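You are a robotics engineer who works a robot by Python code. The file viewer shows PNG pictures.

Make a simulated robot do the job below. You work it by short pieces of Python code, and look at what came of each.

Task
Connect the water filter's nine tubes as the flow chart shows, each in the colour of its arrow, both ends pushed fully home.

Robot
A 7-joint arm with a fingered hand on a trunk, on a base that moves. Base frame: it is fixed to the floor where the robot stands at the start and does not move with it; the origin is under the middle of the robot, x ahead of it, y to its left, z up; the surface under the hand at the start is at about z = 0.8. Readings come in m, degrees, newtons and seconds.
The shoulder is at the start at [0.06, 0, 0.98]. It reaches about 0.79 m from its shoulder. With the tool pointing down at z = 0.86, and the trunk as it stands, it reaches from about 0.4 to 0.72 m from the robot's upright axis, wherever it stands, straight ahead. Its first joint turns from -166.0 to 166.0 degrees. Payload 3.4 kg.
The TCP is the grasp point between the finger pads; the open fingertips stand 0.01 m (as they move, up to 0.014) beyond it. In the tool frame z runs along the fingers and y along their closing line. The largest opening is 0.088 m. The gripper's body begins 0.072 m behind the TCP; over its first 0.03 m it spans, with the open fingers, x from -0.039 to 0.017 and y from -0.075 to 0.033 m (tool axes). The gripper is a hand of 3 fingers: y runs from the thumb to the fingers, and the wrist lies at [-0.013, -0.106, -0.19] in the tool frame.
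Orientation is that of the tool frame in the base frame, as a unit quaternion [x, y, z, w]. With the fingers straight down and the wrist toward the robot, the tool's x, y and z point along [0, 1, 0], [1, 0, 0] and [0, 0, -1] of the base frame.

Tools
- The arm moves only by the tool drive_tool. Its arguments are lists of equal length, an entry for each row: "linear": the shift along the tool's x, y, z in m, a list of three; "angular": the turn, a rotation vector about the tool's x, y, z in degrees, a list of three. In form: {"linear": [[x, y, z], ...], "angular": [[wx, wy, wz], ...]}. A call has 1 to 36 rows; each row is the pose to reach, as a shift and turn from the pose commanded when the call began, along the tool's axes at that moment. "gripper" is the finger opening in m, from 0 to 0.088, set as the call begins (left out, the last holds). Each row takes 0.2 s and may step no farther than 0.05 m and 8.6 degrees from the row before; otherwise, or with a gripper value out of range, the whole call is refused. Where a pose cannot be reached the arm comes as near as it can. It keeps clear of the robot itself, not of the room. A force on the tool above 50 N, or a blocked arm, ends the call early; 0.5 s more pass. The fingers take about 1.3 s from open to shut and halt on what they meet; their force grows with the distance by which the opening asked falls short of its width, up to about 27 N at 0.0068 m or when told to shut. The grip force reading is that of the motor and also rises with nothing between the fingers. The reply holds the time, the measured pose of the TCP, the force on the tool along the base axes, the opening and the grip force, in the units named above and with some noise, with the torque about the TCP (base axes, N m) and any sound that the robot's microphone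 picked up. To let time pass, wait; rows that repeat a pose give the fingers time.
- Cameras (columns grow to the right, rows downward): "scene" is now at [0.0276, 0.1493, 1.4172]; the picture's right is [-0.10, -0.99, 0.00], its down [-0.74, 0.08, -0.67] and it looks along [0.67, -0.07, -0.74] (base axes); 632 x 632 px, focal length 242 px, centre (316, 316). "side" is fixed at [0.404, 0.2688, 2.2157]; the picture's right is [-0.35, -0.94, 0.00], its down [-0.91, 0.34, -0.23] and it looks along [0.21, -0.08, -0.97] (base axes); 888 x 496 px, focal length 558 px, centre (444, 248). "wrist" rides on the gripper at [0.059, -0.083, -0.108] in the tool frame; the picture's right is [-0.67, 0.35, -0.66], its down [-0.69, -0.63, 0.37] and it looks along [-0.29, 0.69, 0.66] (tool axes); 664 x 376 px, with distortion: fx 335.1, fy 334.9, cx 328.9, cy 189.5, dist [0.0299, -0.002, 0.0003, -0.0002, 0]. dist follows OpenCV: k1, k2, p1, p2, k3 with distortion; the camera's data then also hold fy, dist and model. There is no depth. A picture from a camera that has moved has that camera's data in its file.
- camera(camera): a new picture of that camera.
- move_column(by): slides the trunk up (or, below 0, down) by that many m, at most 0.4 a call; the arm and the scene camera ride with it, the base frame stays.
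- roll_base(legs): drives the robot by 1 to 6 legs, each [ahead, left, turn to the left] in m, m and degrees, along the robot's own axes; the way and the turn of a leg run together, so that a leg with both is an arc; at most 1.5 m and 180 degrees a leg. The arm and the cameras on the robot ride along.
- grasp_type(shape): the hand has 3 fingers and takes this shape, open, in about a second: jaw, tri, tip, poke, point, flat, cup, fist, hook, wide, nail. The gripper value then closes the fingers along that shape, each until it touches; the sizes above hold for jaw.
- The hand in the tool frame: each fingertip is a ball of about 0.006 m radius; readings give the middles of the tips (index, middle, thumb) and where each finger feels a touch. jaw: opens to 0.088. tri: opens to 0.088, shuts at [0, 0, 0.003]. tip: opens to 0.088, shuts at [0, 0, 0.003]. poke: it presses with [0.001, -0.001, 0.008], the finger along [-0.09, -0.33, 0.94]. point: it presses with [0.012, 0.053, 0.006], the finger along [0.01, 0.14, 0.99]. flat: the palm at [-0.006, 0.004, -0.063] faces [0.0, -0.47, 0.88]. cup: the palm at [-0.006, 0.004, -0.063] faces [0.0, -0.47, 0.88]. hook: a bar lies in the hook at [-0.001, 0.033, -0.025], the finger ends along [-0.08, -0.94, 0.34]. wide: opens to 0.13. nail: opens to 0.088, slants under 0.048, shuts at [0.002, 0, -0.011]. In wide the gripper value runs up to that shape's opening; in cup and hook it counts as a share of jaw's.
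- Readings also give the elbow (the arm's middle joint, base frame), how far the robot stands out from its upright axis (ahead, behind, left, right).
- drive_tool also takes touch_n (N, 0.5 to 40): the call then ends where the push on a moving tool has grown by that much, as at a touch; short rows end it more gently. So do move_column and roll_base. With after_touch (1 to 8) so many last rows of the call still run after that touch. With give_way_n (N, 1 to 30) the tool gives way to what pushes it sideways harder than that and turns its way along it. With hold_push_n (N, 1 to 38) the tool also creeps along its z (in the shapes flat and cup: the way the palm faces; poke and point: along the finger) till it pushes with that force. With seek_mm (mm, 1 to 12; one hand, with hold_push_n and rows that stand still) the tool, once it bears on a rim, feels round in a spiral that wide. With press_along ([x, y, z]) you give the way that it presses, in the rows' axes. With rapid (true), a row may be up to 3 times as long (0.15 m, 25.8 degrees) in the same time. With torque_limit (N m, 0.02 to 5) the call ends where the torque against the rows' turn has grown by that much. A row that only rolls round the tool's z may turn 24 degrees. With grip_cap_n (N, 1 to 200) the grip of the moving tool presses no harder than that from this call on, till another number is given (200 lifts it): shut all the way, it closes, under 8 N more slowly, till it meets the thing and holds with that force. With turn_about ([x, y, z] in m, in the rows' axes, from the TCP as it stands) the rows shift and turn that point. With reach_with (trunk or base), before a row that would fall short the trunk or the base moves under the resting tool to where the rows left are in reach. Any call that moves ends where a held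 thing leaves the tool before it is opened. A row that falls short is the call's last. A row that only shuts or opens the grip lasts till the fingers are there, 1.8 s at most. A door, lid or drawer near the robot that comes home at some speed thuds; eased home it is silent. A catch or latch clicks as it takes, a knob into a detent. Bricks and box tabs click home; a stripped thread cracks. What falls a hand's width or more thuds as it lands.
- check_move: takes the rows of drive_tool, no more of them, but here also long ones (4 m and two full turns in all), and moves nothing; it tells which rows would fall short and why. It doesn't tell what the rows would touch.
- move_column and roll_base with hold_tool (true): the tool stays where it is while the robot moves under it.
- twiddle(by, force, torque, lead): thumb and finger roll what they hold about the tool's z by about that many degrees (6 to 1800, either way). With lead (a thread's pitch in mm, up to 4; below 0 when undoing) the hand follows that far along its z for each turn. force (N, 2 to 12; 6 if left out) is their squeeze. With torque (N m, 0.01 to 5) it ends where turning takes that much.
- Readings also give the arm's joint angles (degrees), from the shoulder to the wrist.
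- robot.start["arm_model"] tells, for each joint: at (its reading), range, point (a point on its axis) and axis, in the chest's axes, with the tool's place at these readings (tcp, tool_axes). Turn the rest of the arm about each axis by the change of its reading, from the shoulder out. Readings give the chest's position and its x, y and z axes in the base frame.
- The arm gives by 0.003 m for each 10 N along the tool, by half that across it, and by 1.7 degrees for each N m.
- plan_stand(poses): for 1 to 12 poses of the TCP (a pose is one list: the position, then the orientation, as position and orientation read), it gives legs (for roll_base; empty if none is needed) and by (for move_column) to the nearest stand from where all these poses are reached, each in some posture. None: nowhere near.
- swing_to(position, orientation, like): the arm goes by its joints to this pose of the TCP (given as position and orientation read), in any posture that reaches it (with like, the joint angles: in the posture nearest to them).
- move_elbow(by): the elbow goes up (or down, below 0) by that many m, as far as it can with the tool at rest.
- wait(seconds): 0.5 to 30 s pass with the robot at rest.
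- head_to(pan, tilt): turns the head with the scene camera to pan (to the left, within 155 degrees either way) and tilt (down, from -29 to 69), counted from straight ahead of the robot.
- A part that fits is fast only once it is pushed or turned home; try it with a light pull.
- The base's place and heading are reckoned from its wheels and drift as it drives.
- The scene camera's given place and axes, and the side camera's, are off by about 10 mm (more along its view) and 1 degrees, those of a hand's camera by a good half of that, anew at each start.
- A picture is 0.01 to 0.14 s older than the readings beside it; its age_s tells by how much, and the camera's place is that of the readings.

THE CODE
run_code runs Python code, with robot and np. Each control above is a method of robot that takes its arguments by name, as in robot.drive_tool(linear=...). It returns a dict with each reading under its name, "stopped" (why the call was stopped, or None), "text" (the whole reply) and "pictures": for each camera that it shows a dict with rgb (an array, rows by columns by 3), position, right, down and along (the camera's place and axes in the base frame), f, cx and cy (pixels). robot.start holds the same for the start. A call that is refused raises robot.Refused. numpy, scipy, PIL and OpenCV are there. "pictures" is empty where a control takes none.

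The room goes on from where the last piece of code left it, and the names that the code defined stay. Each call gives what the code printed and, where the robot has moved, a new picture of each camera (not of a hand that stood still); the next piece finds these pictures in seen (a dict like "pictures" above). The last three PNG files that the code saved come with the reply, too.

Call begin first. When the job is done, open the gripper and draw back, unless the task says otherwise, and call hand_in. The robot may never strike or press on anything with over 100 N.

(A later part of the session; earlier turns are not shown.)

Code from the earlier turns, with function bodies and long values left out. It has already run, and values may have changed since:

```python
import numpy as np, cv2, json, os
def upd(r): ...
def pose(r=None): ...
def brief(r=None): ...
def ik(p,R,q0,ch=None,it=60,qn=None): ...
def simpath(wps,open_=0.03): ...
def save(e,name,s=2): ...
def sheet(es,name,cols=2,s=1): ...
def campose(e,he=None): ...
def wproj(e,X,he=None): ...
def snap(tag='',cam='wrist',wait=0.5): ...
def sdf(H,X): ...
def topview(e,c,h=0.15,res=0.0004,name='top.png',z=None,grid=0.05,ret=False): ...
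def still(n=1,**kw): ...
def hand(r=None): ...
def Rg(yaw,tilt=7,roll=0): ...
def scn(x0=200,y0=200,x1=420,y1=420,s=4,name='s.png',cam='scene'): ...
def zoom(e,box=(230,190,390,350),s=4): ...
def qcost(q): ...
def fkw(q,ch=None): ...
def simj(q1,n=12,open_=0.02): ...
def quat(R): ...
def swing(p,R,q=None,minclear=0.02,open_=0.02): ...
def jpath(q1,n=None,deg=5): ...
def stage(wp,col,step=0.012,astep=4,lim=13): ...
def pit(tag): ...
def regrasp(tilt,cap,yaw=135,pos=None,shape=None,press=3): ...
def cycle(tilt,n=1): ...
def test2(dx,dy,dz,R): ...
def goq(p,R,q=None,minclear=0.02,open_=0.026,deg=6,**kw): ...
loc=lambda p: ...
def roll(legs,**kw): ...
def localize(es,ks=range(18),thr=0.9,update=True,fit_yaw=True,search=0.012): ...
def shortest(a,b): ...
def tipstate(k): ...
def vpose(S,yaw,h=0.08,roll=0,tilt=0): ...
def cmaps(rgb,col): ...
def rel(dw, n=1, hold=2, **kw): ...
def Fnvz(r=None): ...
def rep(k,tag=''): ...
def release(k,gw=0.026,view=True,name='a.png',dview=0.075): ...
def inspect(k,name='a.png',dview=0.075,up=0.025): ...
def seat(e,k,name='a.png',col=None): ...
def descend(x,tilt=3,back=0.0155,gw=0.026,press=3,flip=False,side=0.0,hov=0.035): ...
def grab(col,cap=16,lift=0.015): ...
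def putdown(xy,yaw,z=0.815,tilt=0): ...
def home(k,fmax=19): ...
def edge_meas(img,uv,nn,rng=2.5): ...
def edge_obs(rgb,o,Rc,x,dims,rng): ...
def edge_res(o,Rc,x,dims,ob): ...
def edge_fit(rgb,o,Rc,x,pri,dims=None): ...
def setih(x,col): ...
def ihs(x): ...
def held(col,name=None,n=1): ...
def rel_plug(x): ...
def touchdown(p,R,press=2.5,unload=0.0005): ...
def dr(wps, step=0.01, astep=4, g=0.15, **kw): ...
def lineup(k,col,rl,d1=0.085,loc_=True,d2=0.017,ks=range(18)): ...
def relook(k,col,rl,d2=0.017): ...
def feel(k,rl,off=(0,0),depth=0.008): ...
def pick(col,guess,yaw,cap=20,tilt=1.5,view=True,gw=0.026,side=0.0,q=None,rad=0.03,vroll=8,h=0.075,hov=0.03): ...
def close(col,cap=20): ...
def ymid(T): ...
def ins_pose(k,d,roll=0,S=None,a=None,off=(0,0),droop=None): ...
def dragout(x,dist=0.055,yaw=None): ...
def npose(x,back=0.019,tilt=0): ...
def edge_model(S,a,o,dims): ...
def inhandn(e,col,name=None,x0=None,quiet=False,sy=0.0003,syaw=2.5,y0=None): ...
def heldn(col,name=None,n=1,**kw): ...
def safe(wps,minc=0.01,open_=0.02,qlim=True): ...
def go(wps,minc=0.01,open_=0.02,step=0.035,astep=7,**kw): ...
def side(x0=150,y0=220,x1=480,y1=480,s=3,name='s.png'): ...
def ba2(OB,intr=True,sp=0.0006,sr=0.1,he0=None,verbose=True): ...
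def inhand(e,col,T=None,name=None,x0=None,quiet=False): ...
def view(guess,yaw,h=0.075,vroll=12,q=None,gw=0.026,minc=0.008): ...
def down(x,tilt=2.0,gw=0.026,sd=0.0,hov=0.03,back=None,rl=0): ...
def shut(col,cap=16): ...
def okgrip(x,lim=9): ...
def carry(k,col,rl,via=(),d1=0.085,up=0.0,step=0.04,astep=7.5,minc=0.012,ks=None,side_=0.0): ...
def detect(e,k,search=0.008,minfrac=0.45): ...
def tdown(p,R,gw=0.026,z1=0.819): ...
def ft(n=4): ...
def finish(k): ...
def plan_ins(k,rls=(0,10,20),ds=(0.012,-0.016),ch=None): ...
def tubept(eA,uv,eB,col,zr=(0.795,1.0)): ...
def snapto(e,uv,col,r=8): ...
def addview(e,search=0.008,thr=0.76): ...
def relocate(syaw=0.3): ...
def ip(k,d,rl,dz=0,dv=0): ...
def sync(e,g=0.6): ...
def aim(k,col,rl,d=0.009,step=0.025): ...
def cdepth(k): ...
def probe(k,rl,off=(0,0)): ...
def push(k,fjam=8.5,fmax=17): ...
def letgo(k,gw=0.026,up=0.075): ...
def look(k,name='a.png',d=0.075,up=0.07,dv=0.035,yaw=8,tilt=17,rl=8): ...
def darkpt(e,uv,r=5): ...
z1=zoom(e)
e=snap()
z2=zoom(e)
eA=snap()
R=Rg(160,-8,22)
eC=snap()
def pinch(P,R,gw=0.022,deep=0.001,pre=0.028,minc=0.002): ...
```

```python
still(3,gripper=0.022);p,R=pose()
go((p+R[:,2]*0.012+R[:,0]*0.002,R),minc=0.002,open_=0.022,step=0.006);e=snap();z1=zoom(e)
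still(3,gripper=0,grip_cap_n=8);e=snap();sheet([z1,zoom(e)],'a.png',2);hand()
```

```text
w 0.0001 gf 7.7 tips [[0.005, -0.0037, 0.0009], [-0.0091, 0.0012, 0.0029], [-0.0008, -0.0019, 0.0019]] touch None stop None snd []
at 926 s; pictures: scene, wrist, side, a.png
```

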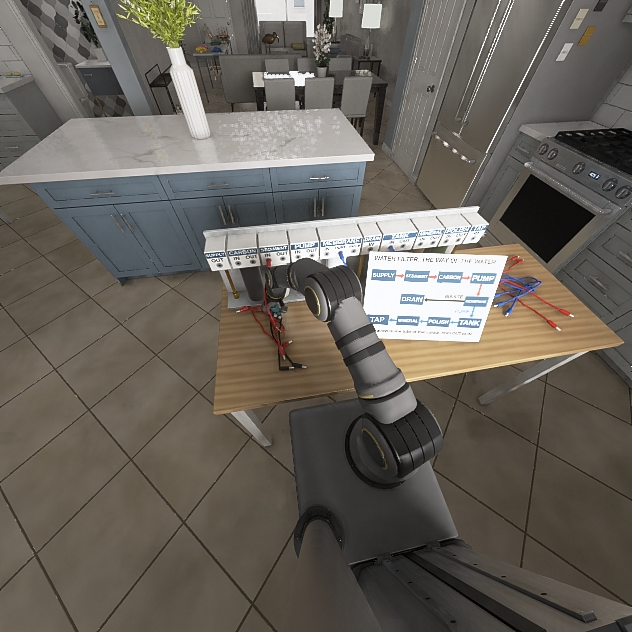

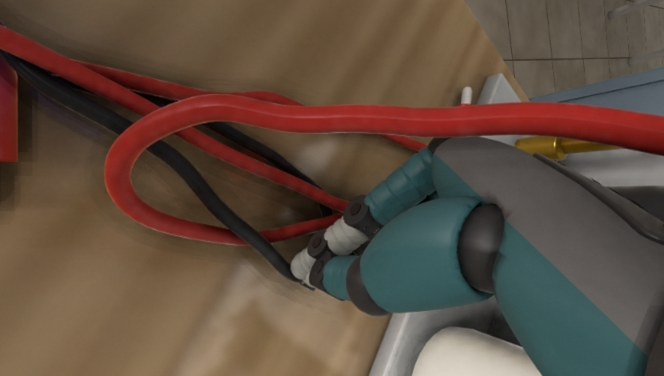

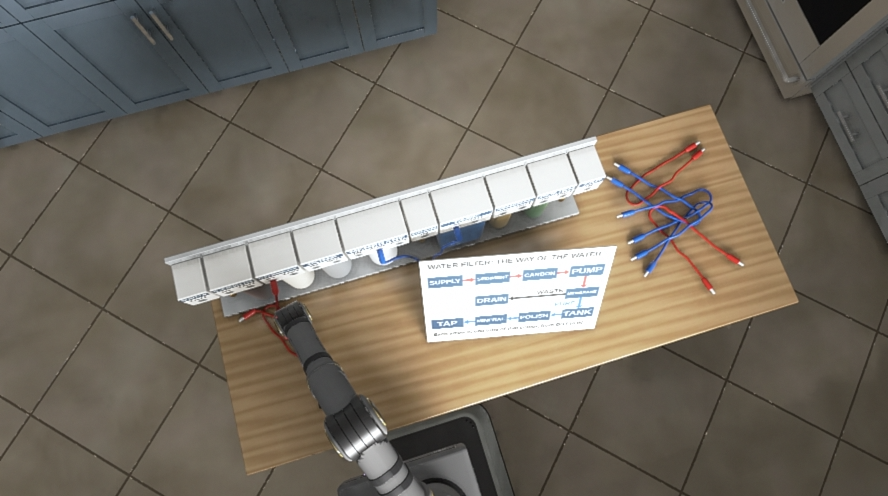

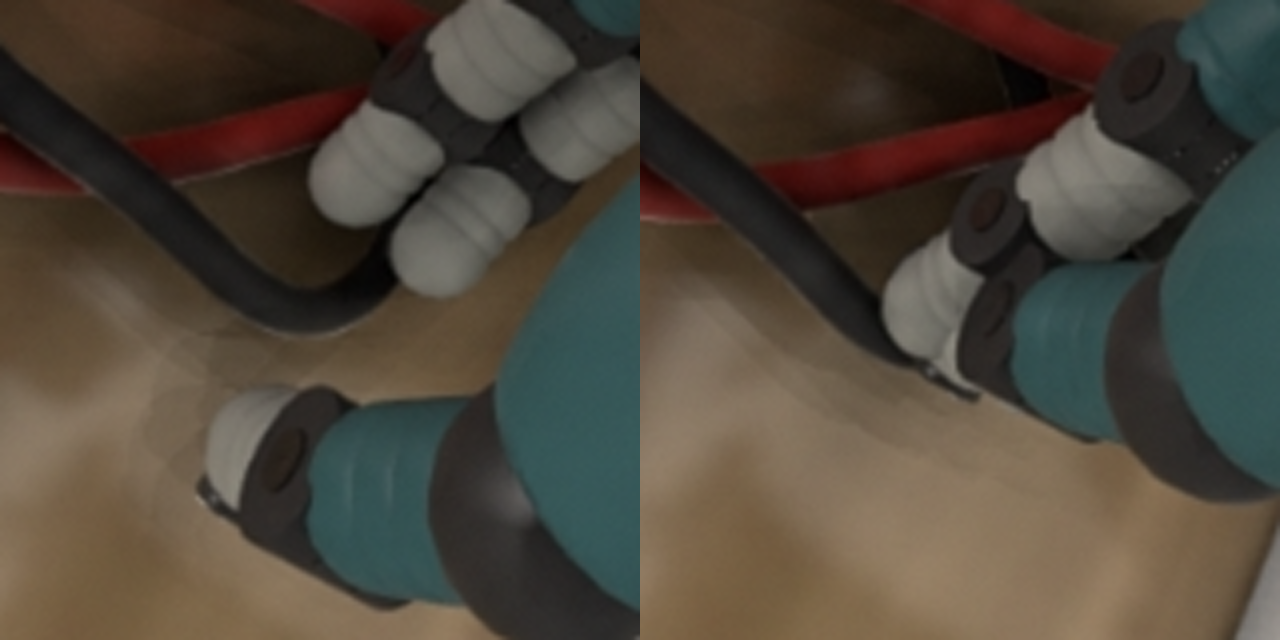

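```python
still(3,gripper=0.02);p,R=pose()
go([(p-R[:,2]*0.03,R),((0.655,0.46,0.89),Rg(160,-8,25))],minc=0.002,step=0.015);eA=snap()
R=Rg(178,-14,30);go((np.array([0.645,0.53,0.83])-R[:,2]*0.045,R),minc=0.006,step=0.02);eC=snap()
def trace(eA,eC,col,c,rad=0.035):
    # triangulate all tube pixels of colour col in eA whose point lies near c
    mb=cmaps(eA['pic']['rgb'],col)[0]>0.5;dt=cv2.distanceTransform(mb.astype('u1'),cv2.DIST_L2,5)
    rid=(dt>=cv2.dilate(dt,np.ones((3,3)))-0.3)&(dt>1.8)&(dt<14);ys,xs=np.nonzero(rid);u0=wproj(eA,np.array(c));out=[];used=[]
    for u,v in zip(xs+0.5,ys+0.5):
        if np.hypot(u-u0[0],v-u0[1])>rad*335/np.linalg.norm(campose(eA)[0]-c)*1.1 or any(np.hypot(u-a,v-b)<12 for a,b in used): continue
        used.append((u,v));c_=[(X,l) for X,l in tubept(eA,(u,v),eC,col) if np.linalg.norm(np.array(X)-c)<rad and l>3]
        if c_: out.append(((int(u),int(v)),c_))
    for o in sorted(out,key=lambda t:t[1][0][0][0]): print(o)
trace(eA,eC,'k',(0.64,0.535,0.828),0.04);sheet([eA['pic']['rgb'],eC['pic']['rgb']],'a.png',2)
```

```text
at 933 s; pictures: scene, wrist, side, a.png
```

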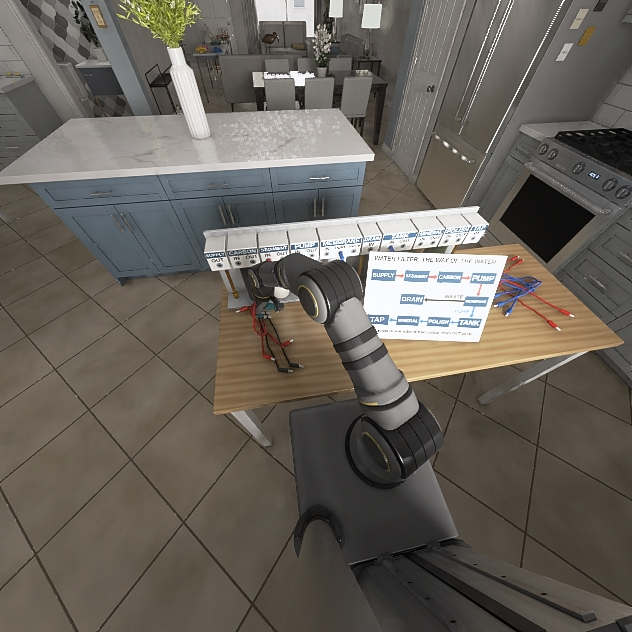

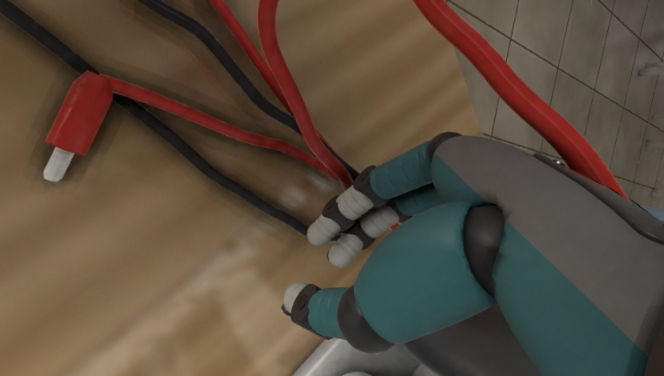

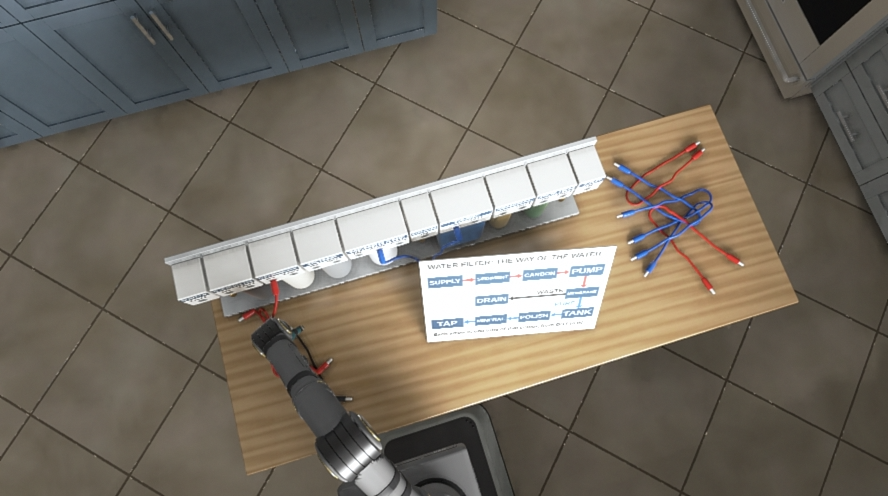

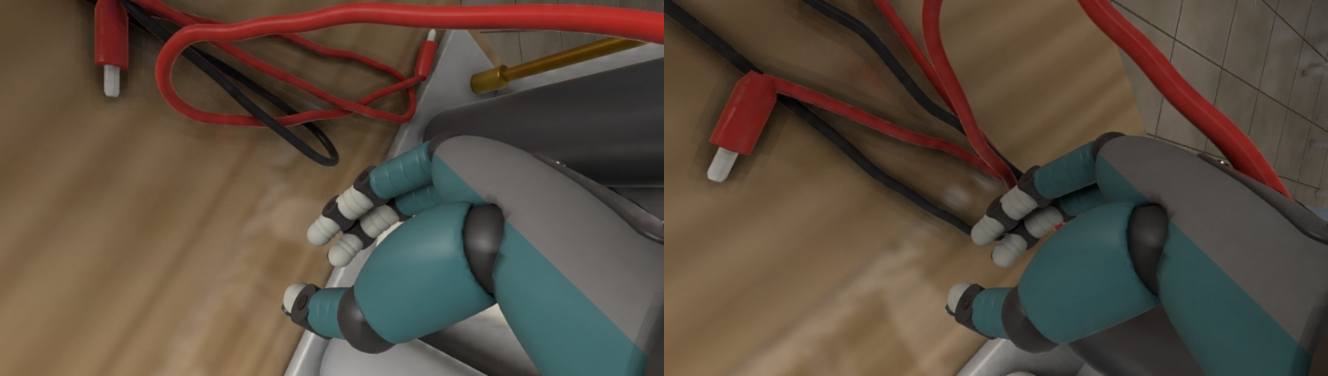

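```python
go([((0.63,0.46,0.89),Rg(160,-8,15)),((0.55,0.45,0.97),Rg(100,0,20))],minc=0.006,step=0.02);eA=snap()
topview(eA,(0.58,0.58),0.18,0.0004);save(eA,'a.png',1.6);scn(200,240,380,400,5)
```

```text
at 937 s; pictures: scene, wrist, side, top.png, a.png, s.png
```

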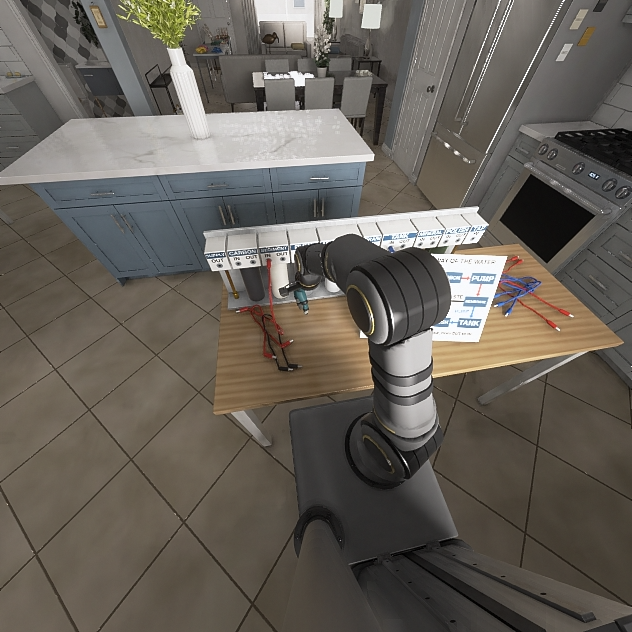

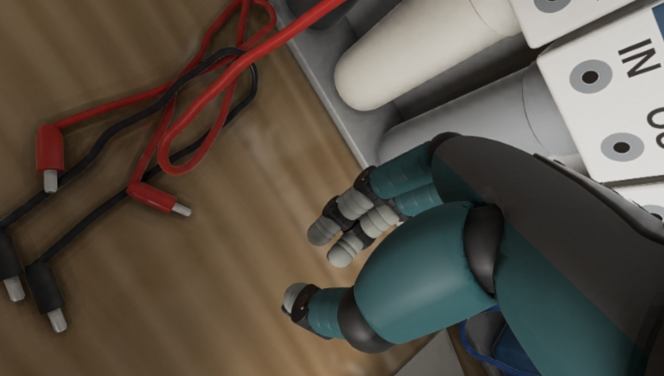

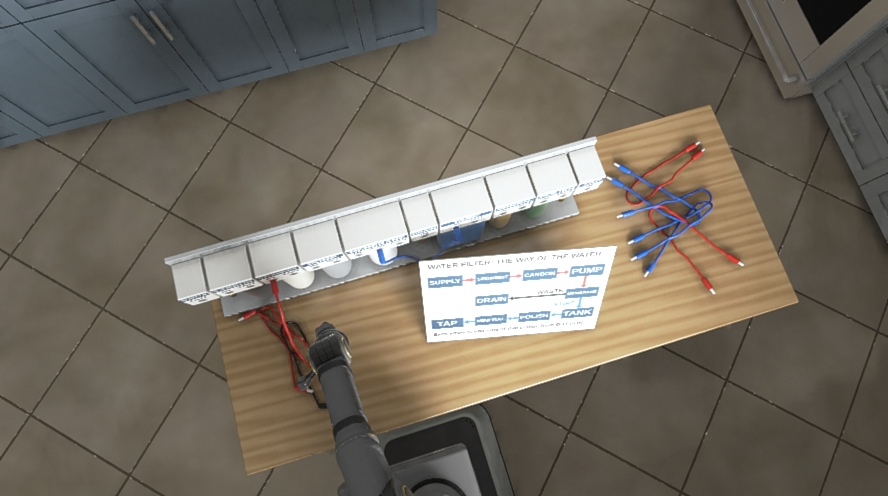

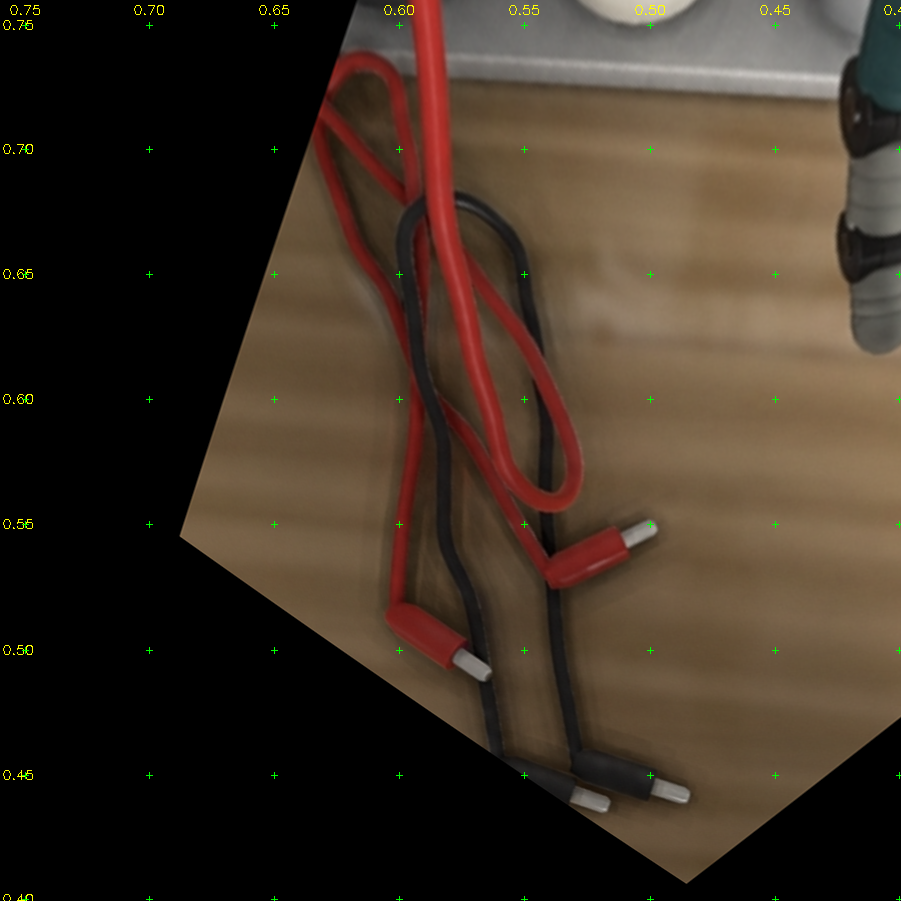

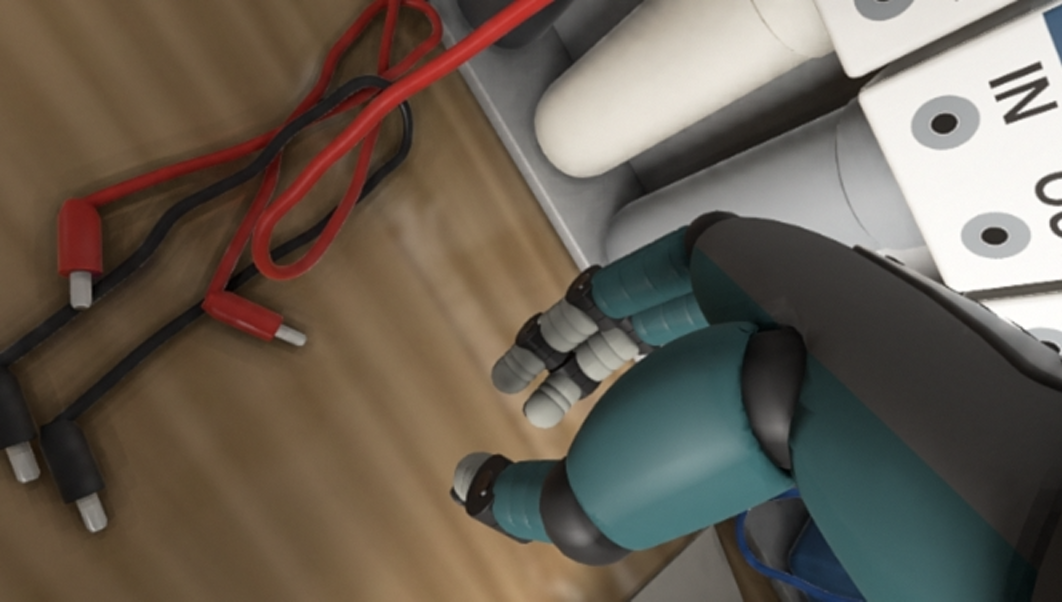

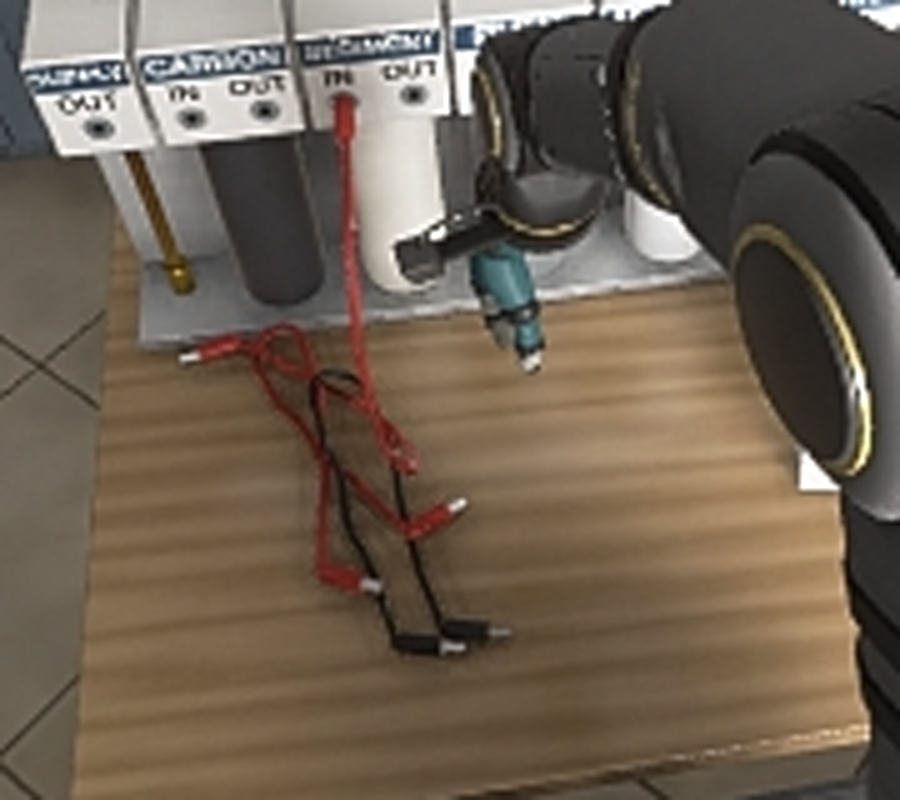

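```python
w=vpose((0.46,0.534),178,0.07,8);q=ik(*w,[10,35,30,125,45,20,-120])[0];print(q)
goq(*w,q,minclear=0.02,gripper=0.018,verbose=False);eC=snap();topview(eC,(0.48,0.53),0.08,0.00025)
trace(eA,eC,'k',(0.48,0.534,0.806),0.025)
```

```text
[   1.4171   31.4656   17.1035  114.3382   36.1827   34.4575 -108.1228]
((53, 251), [([0.4677, 0.5308, 0.8055], 22.0)])
((62, 243), [([0.4743, 0.5321, 0.805], 21.0)])
((73, 234), [([0.4824, 0.5332, 0.806], 19.0)])
((82, 225), [([0.4897, 0.5353, 0.8045], 19.0)])
((92, 217), [([0.4975, 0.5364, 0.804], 19.0)])
at 941 s; pictures: scene, wrist, side, top.png
```

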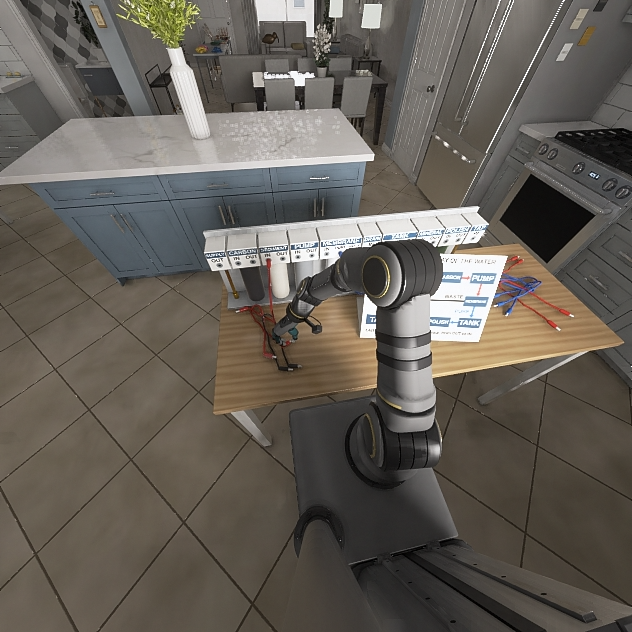

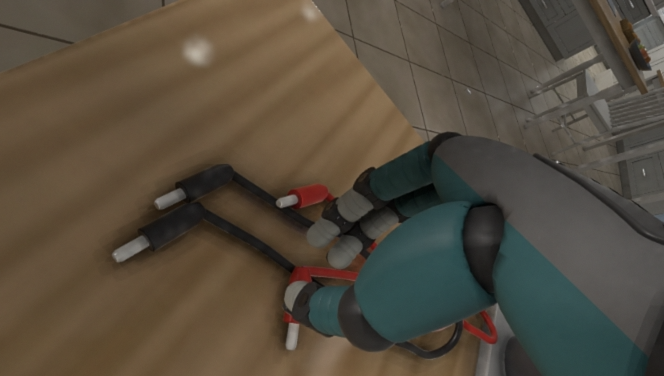

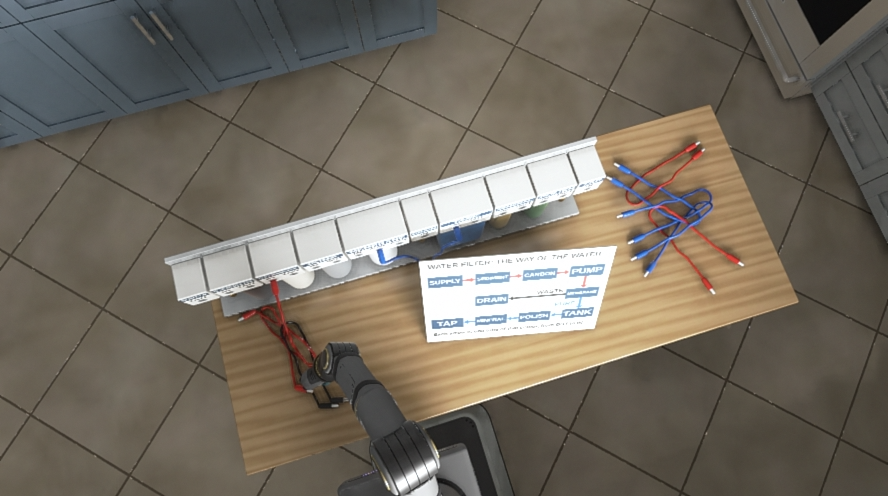

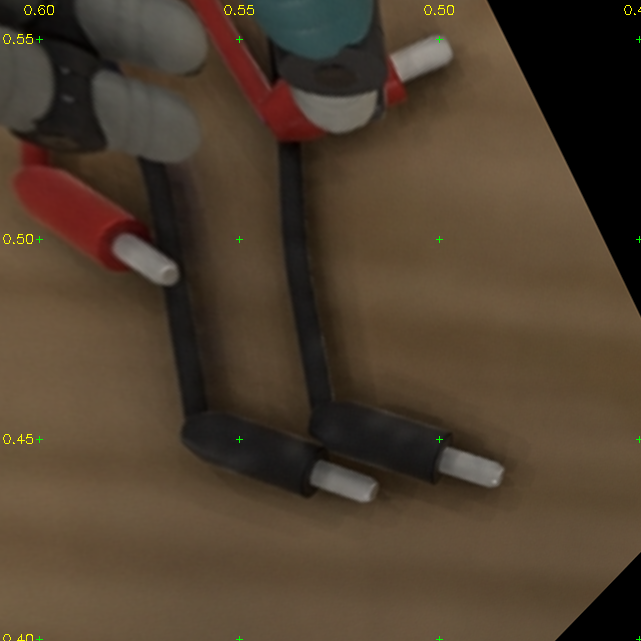

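```python
tdown(np.array([0.474,0.531]),Rg(187,1,0),gw=0.016)
still(3,gripper=0,grip_cap_n=8);hand();e=snap();z1=zoom(e)
go([((0.476,0.52,0.817),Rg(187,1,3)),((0.49,0.455,0.818),Rg(180,1,8))],minc=0.002,step=0.012);e=snap();sheet([z1,zoom(e)],'a.png',2);scn(200,240,380,400,5)
```

```text
down at 0.8107
w 0.0003 gf 7.8 tips [[0.0057, 0.0034, 0.0032], [-0.0099, 0.0025, 0.0055], [0.0002, -0.0108, 0.0039]] touch [None, [-0.0063, 0.0014, 0.0117], None] stop None snd []
at 951 s; pictures: scene, wrist, side, a.png, s.png
```

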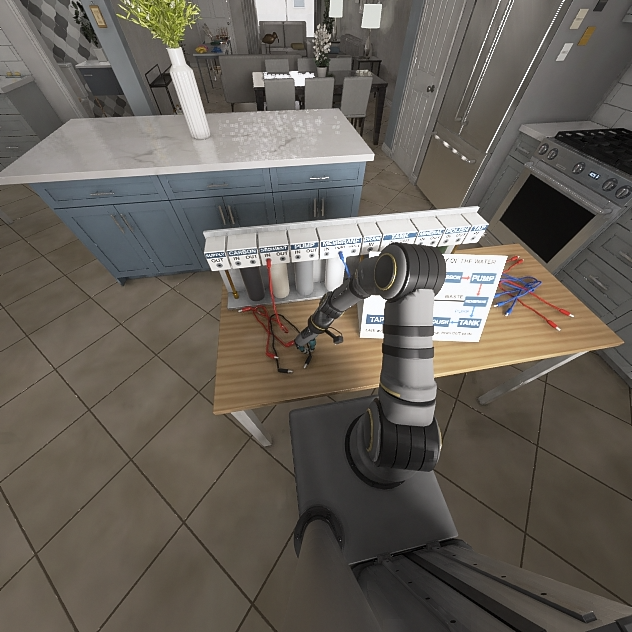

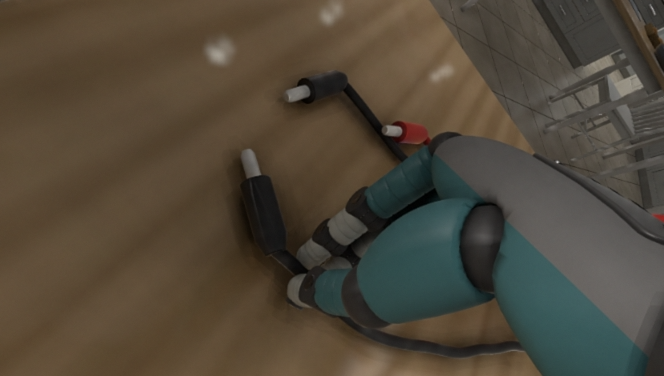

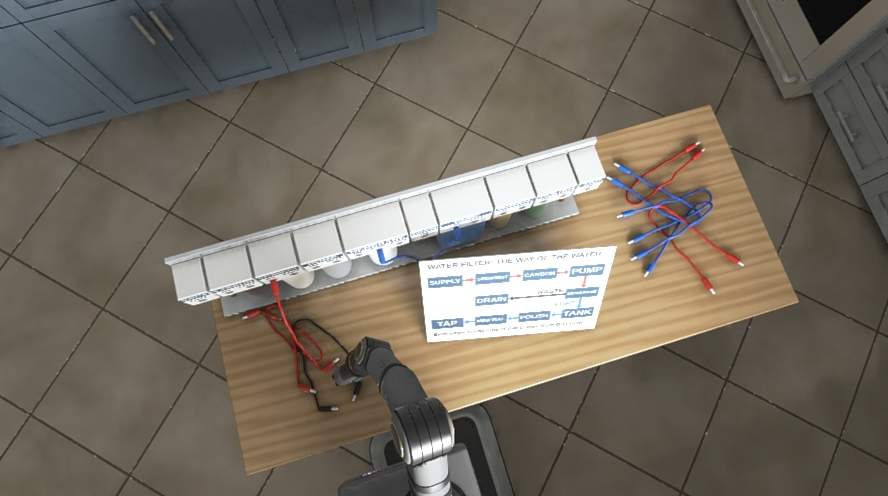

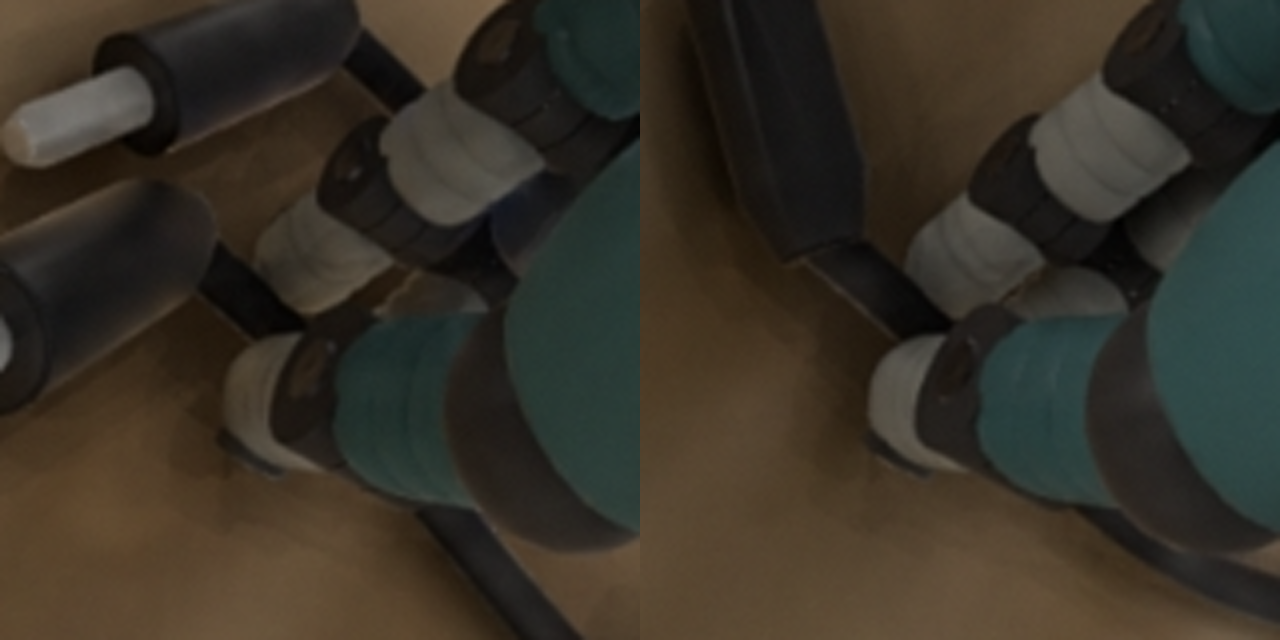

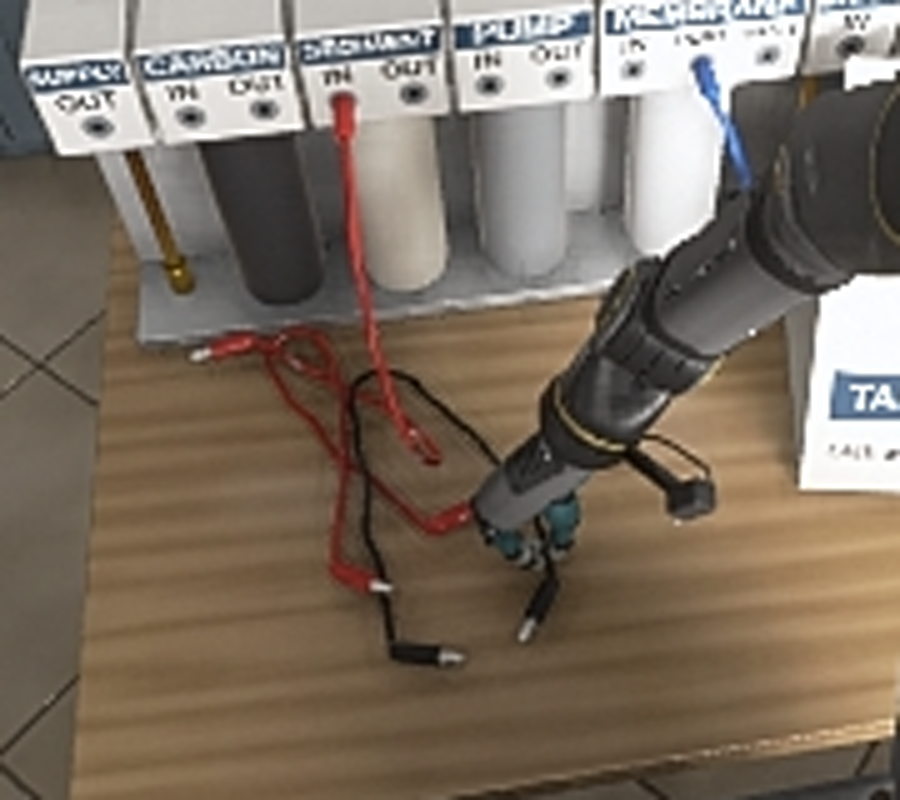

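```python
w=[((0.52,0.41,0.88),Rg(180,10,12)),((0.53,0.39,1.0),Rg(175,20,15))];print(simpath(w));go(w,minc=0.01,step=0.012);hand()
e1_=scn(200,240,380,400,4,'a.png');side(200,230,460,430,4)
```

```text
({'table': 0.022, 'unit': 0.0905, 'chart': 0.0838}, 0.0, array([  8.,  31.,   8.,  88.,  19.,  78., -86.]), 34.6)
w 0.0003 gf 7.7 tips [[0.0048, 0.0022, 0.0034], [-0.0093, 0.003, 0.0052], [-0.0001, -0.012, 0.0042]] touch None stop None snd []
at 957 s; pictures: scene, wrist, side, a.png, s.png
```

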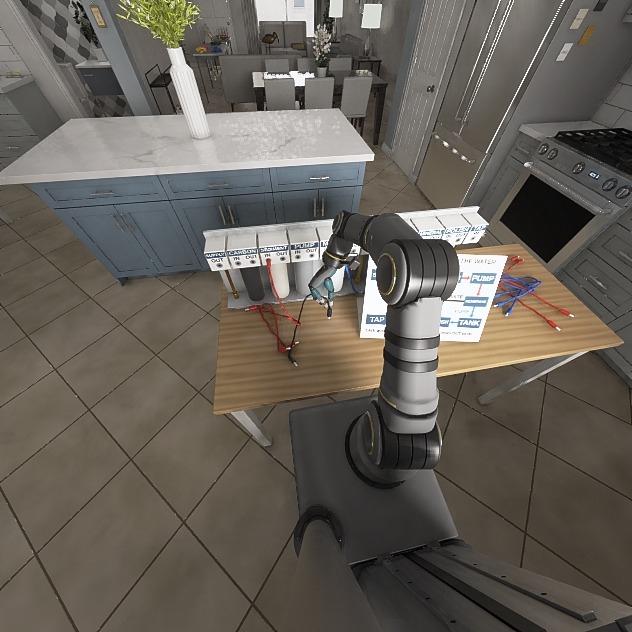

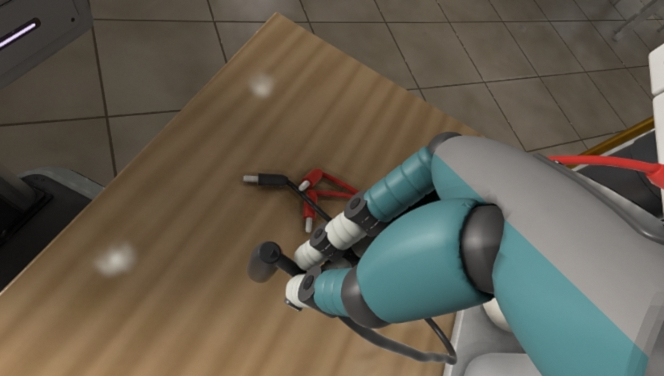

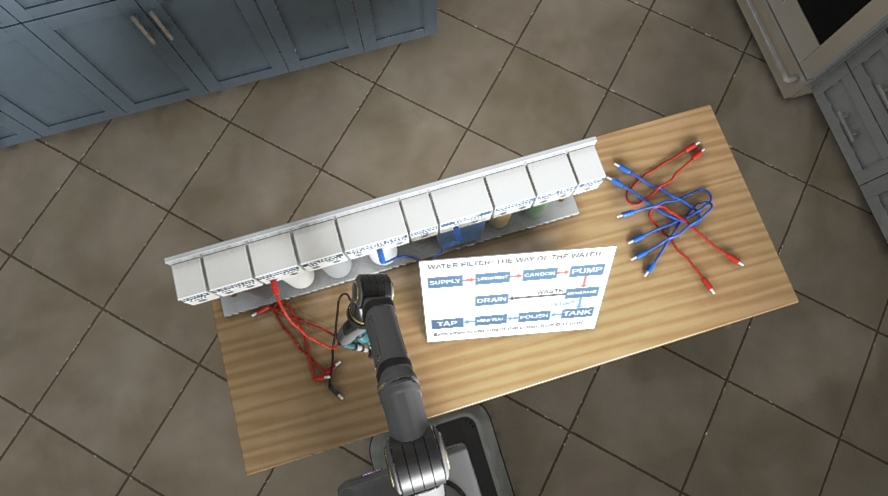

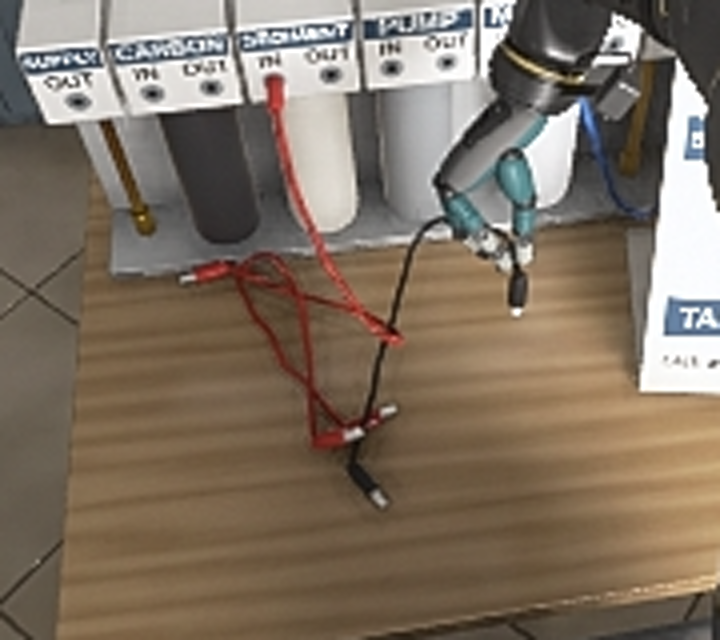

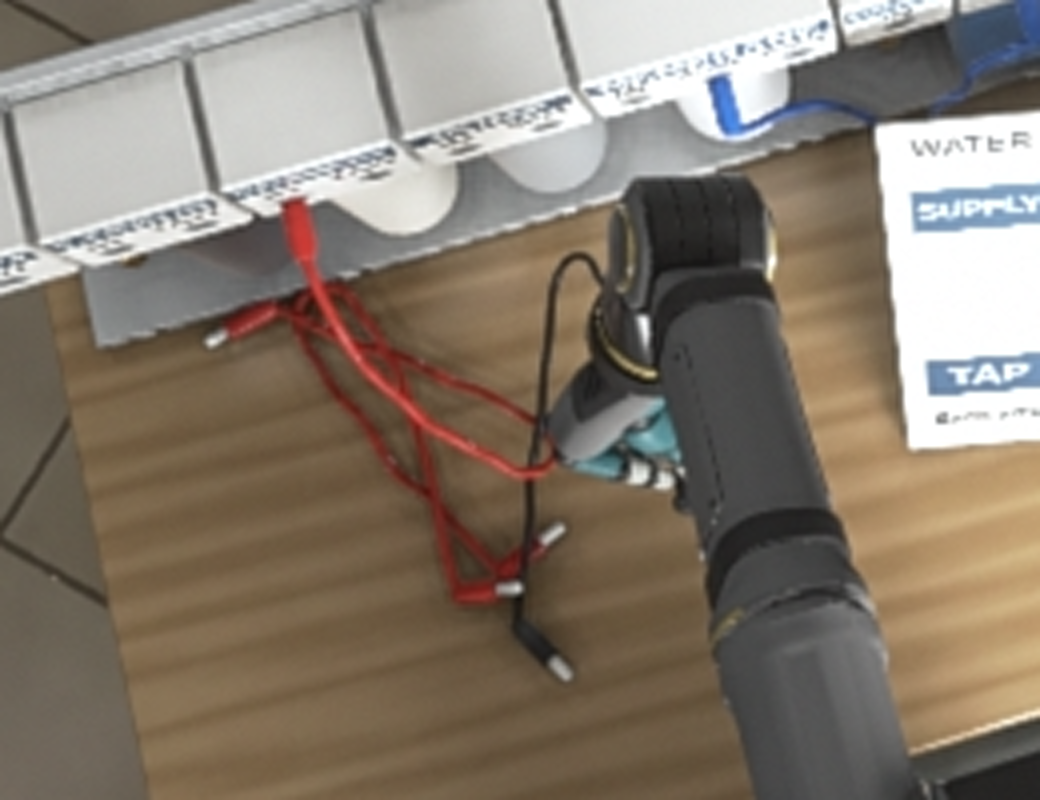

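```python
w=[((0.55,0.40,1.10),Rg(170,25,15)),((0.56,0.40,1.19),Rg(170,25,15))];print(simpath(w));go(w,minc=0.01,step=0.012);hand()
e1_=scn(200,200,380,400,4,'a.png');side(200,230,460,430,4)
```

```text
({'table': 0.2085, 'unit': 0.109, 'chart': 0.125}, 0.001, array([ 21.,  43.,  47.,  42.,   0., 113., -52.]), 2.0)
w 0.0003 gf 7.9 tips [[0.0048, 0.0022, 0.0034], [-0.0093, 0.003, 0.0052], [-0.0001, -0.012, 0.0042]] touch None stop None snd []
at 961 s; pictures: scene, wrist, side, a.png, s.png
```

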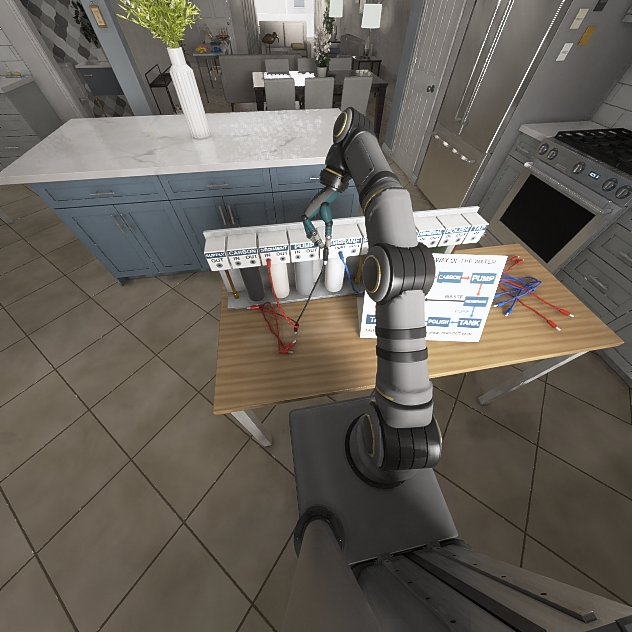

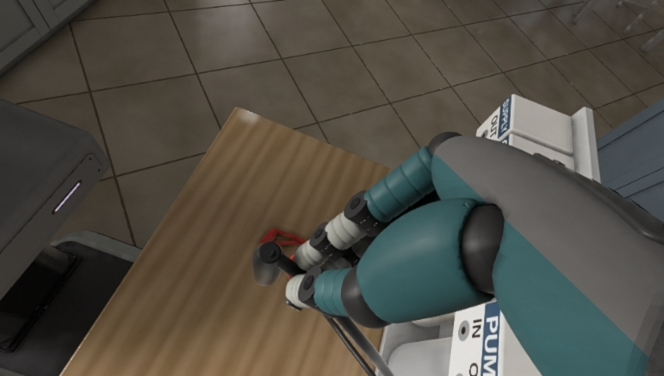

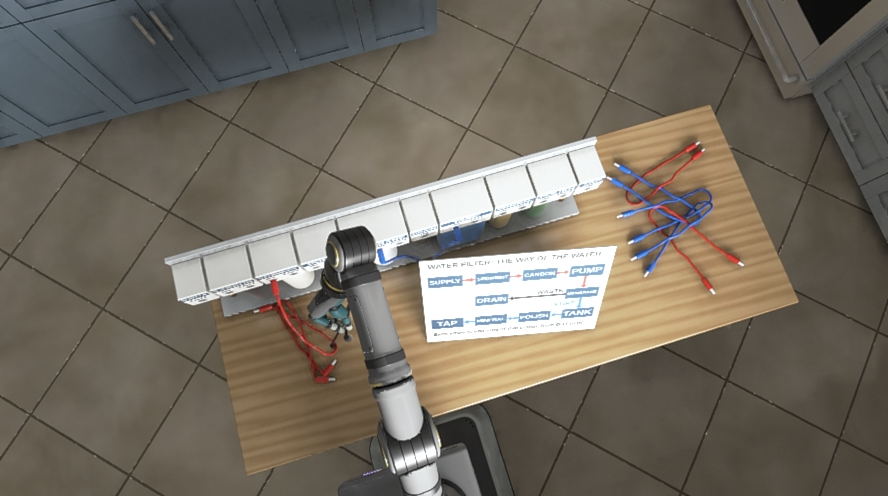

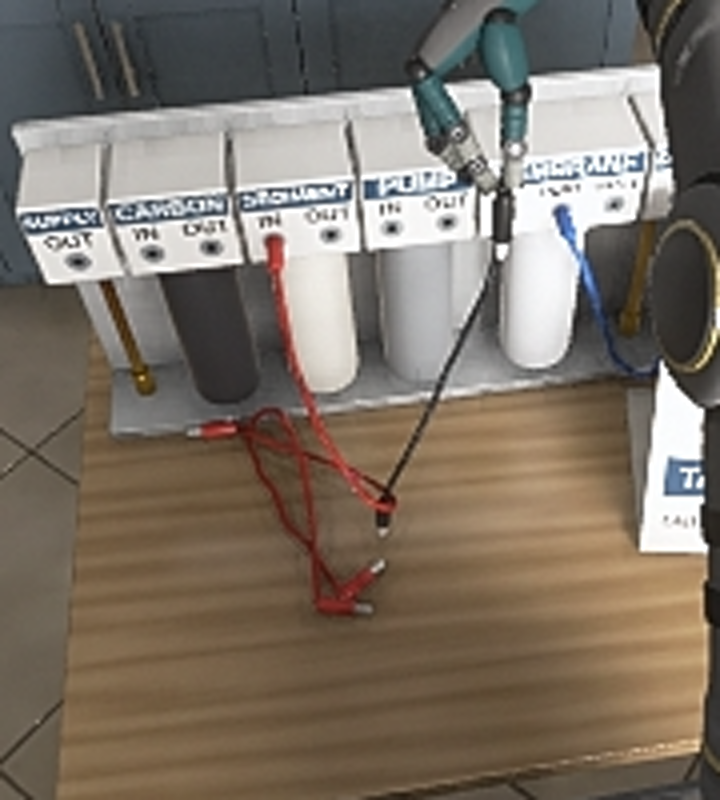

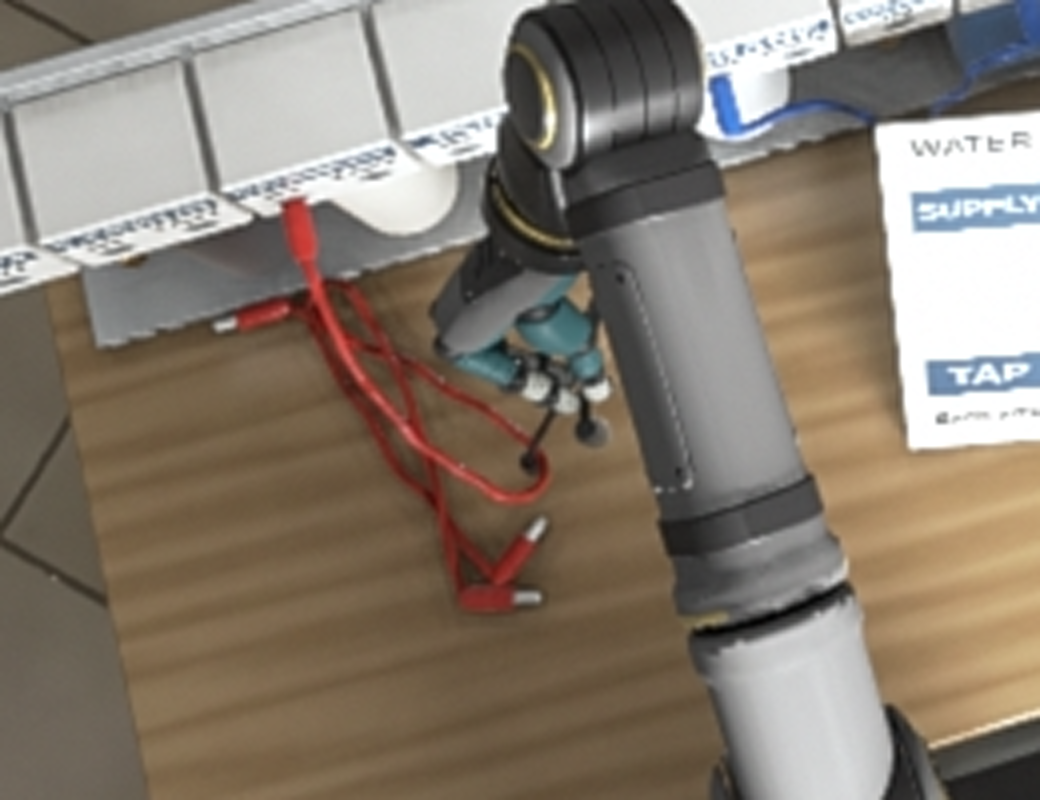

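```python
w=[((0.54,0.39,1.265),Rg(160,3,5))];print(simpath(w));go(w,minc=0.01,step=0.012);hand();upd(robot.wait(seconds=1))
e1_=scn(200,170,380,400,4,'a.png');side(200,230,460,430,4)
```

```text
({'table': 0.3012, 'unit': 0.1917, 'chart': 0.2252}, 0.0, array([ 16.,  13.,  11.,  64.,  30.,  98., -71.]), 4.4)
w 0.0003 gf 7.8 tips [[0.0048, 0.0022, 0.004], [-0.0093, 0.003, 0.0052], [-0.0001, -0.012, 0.0042]] touch None stop None snd []
at 967 s; pictures: scene, wrist, side, a.png, s.png
```

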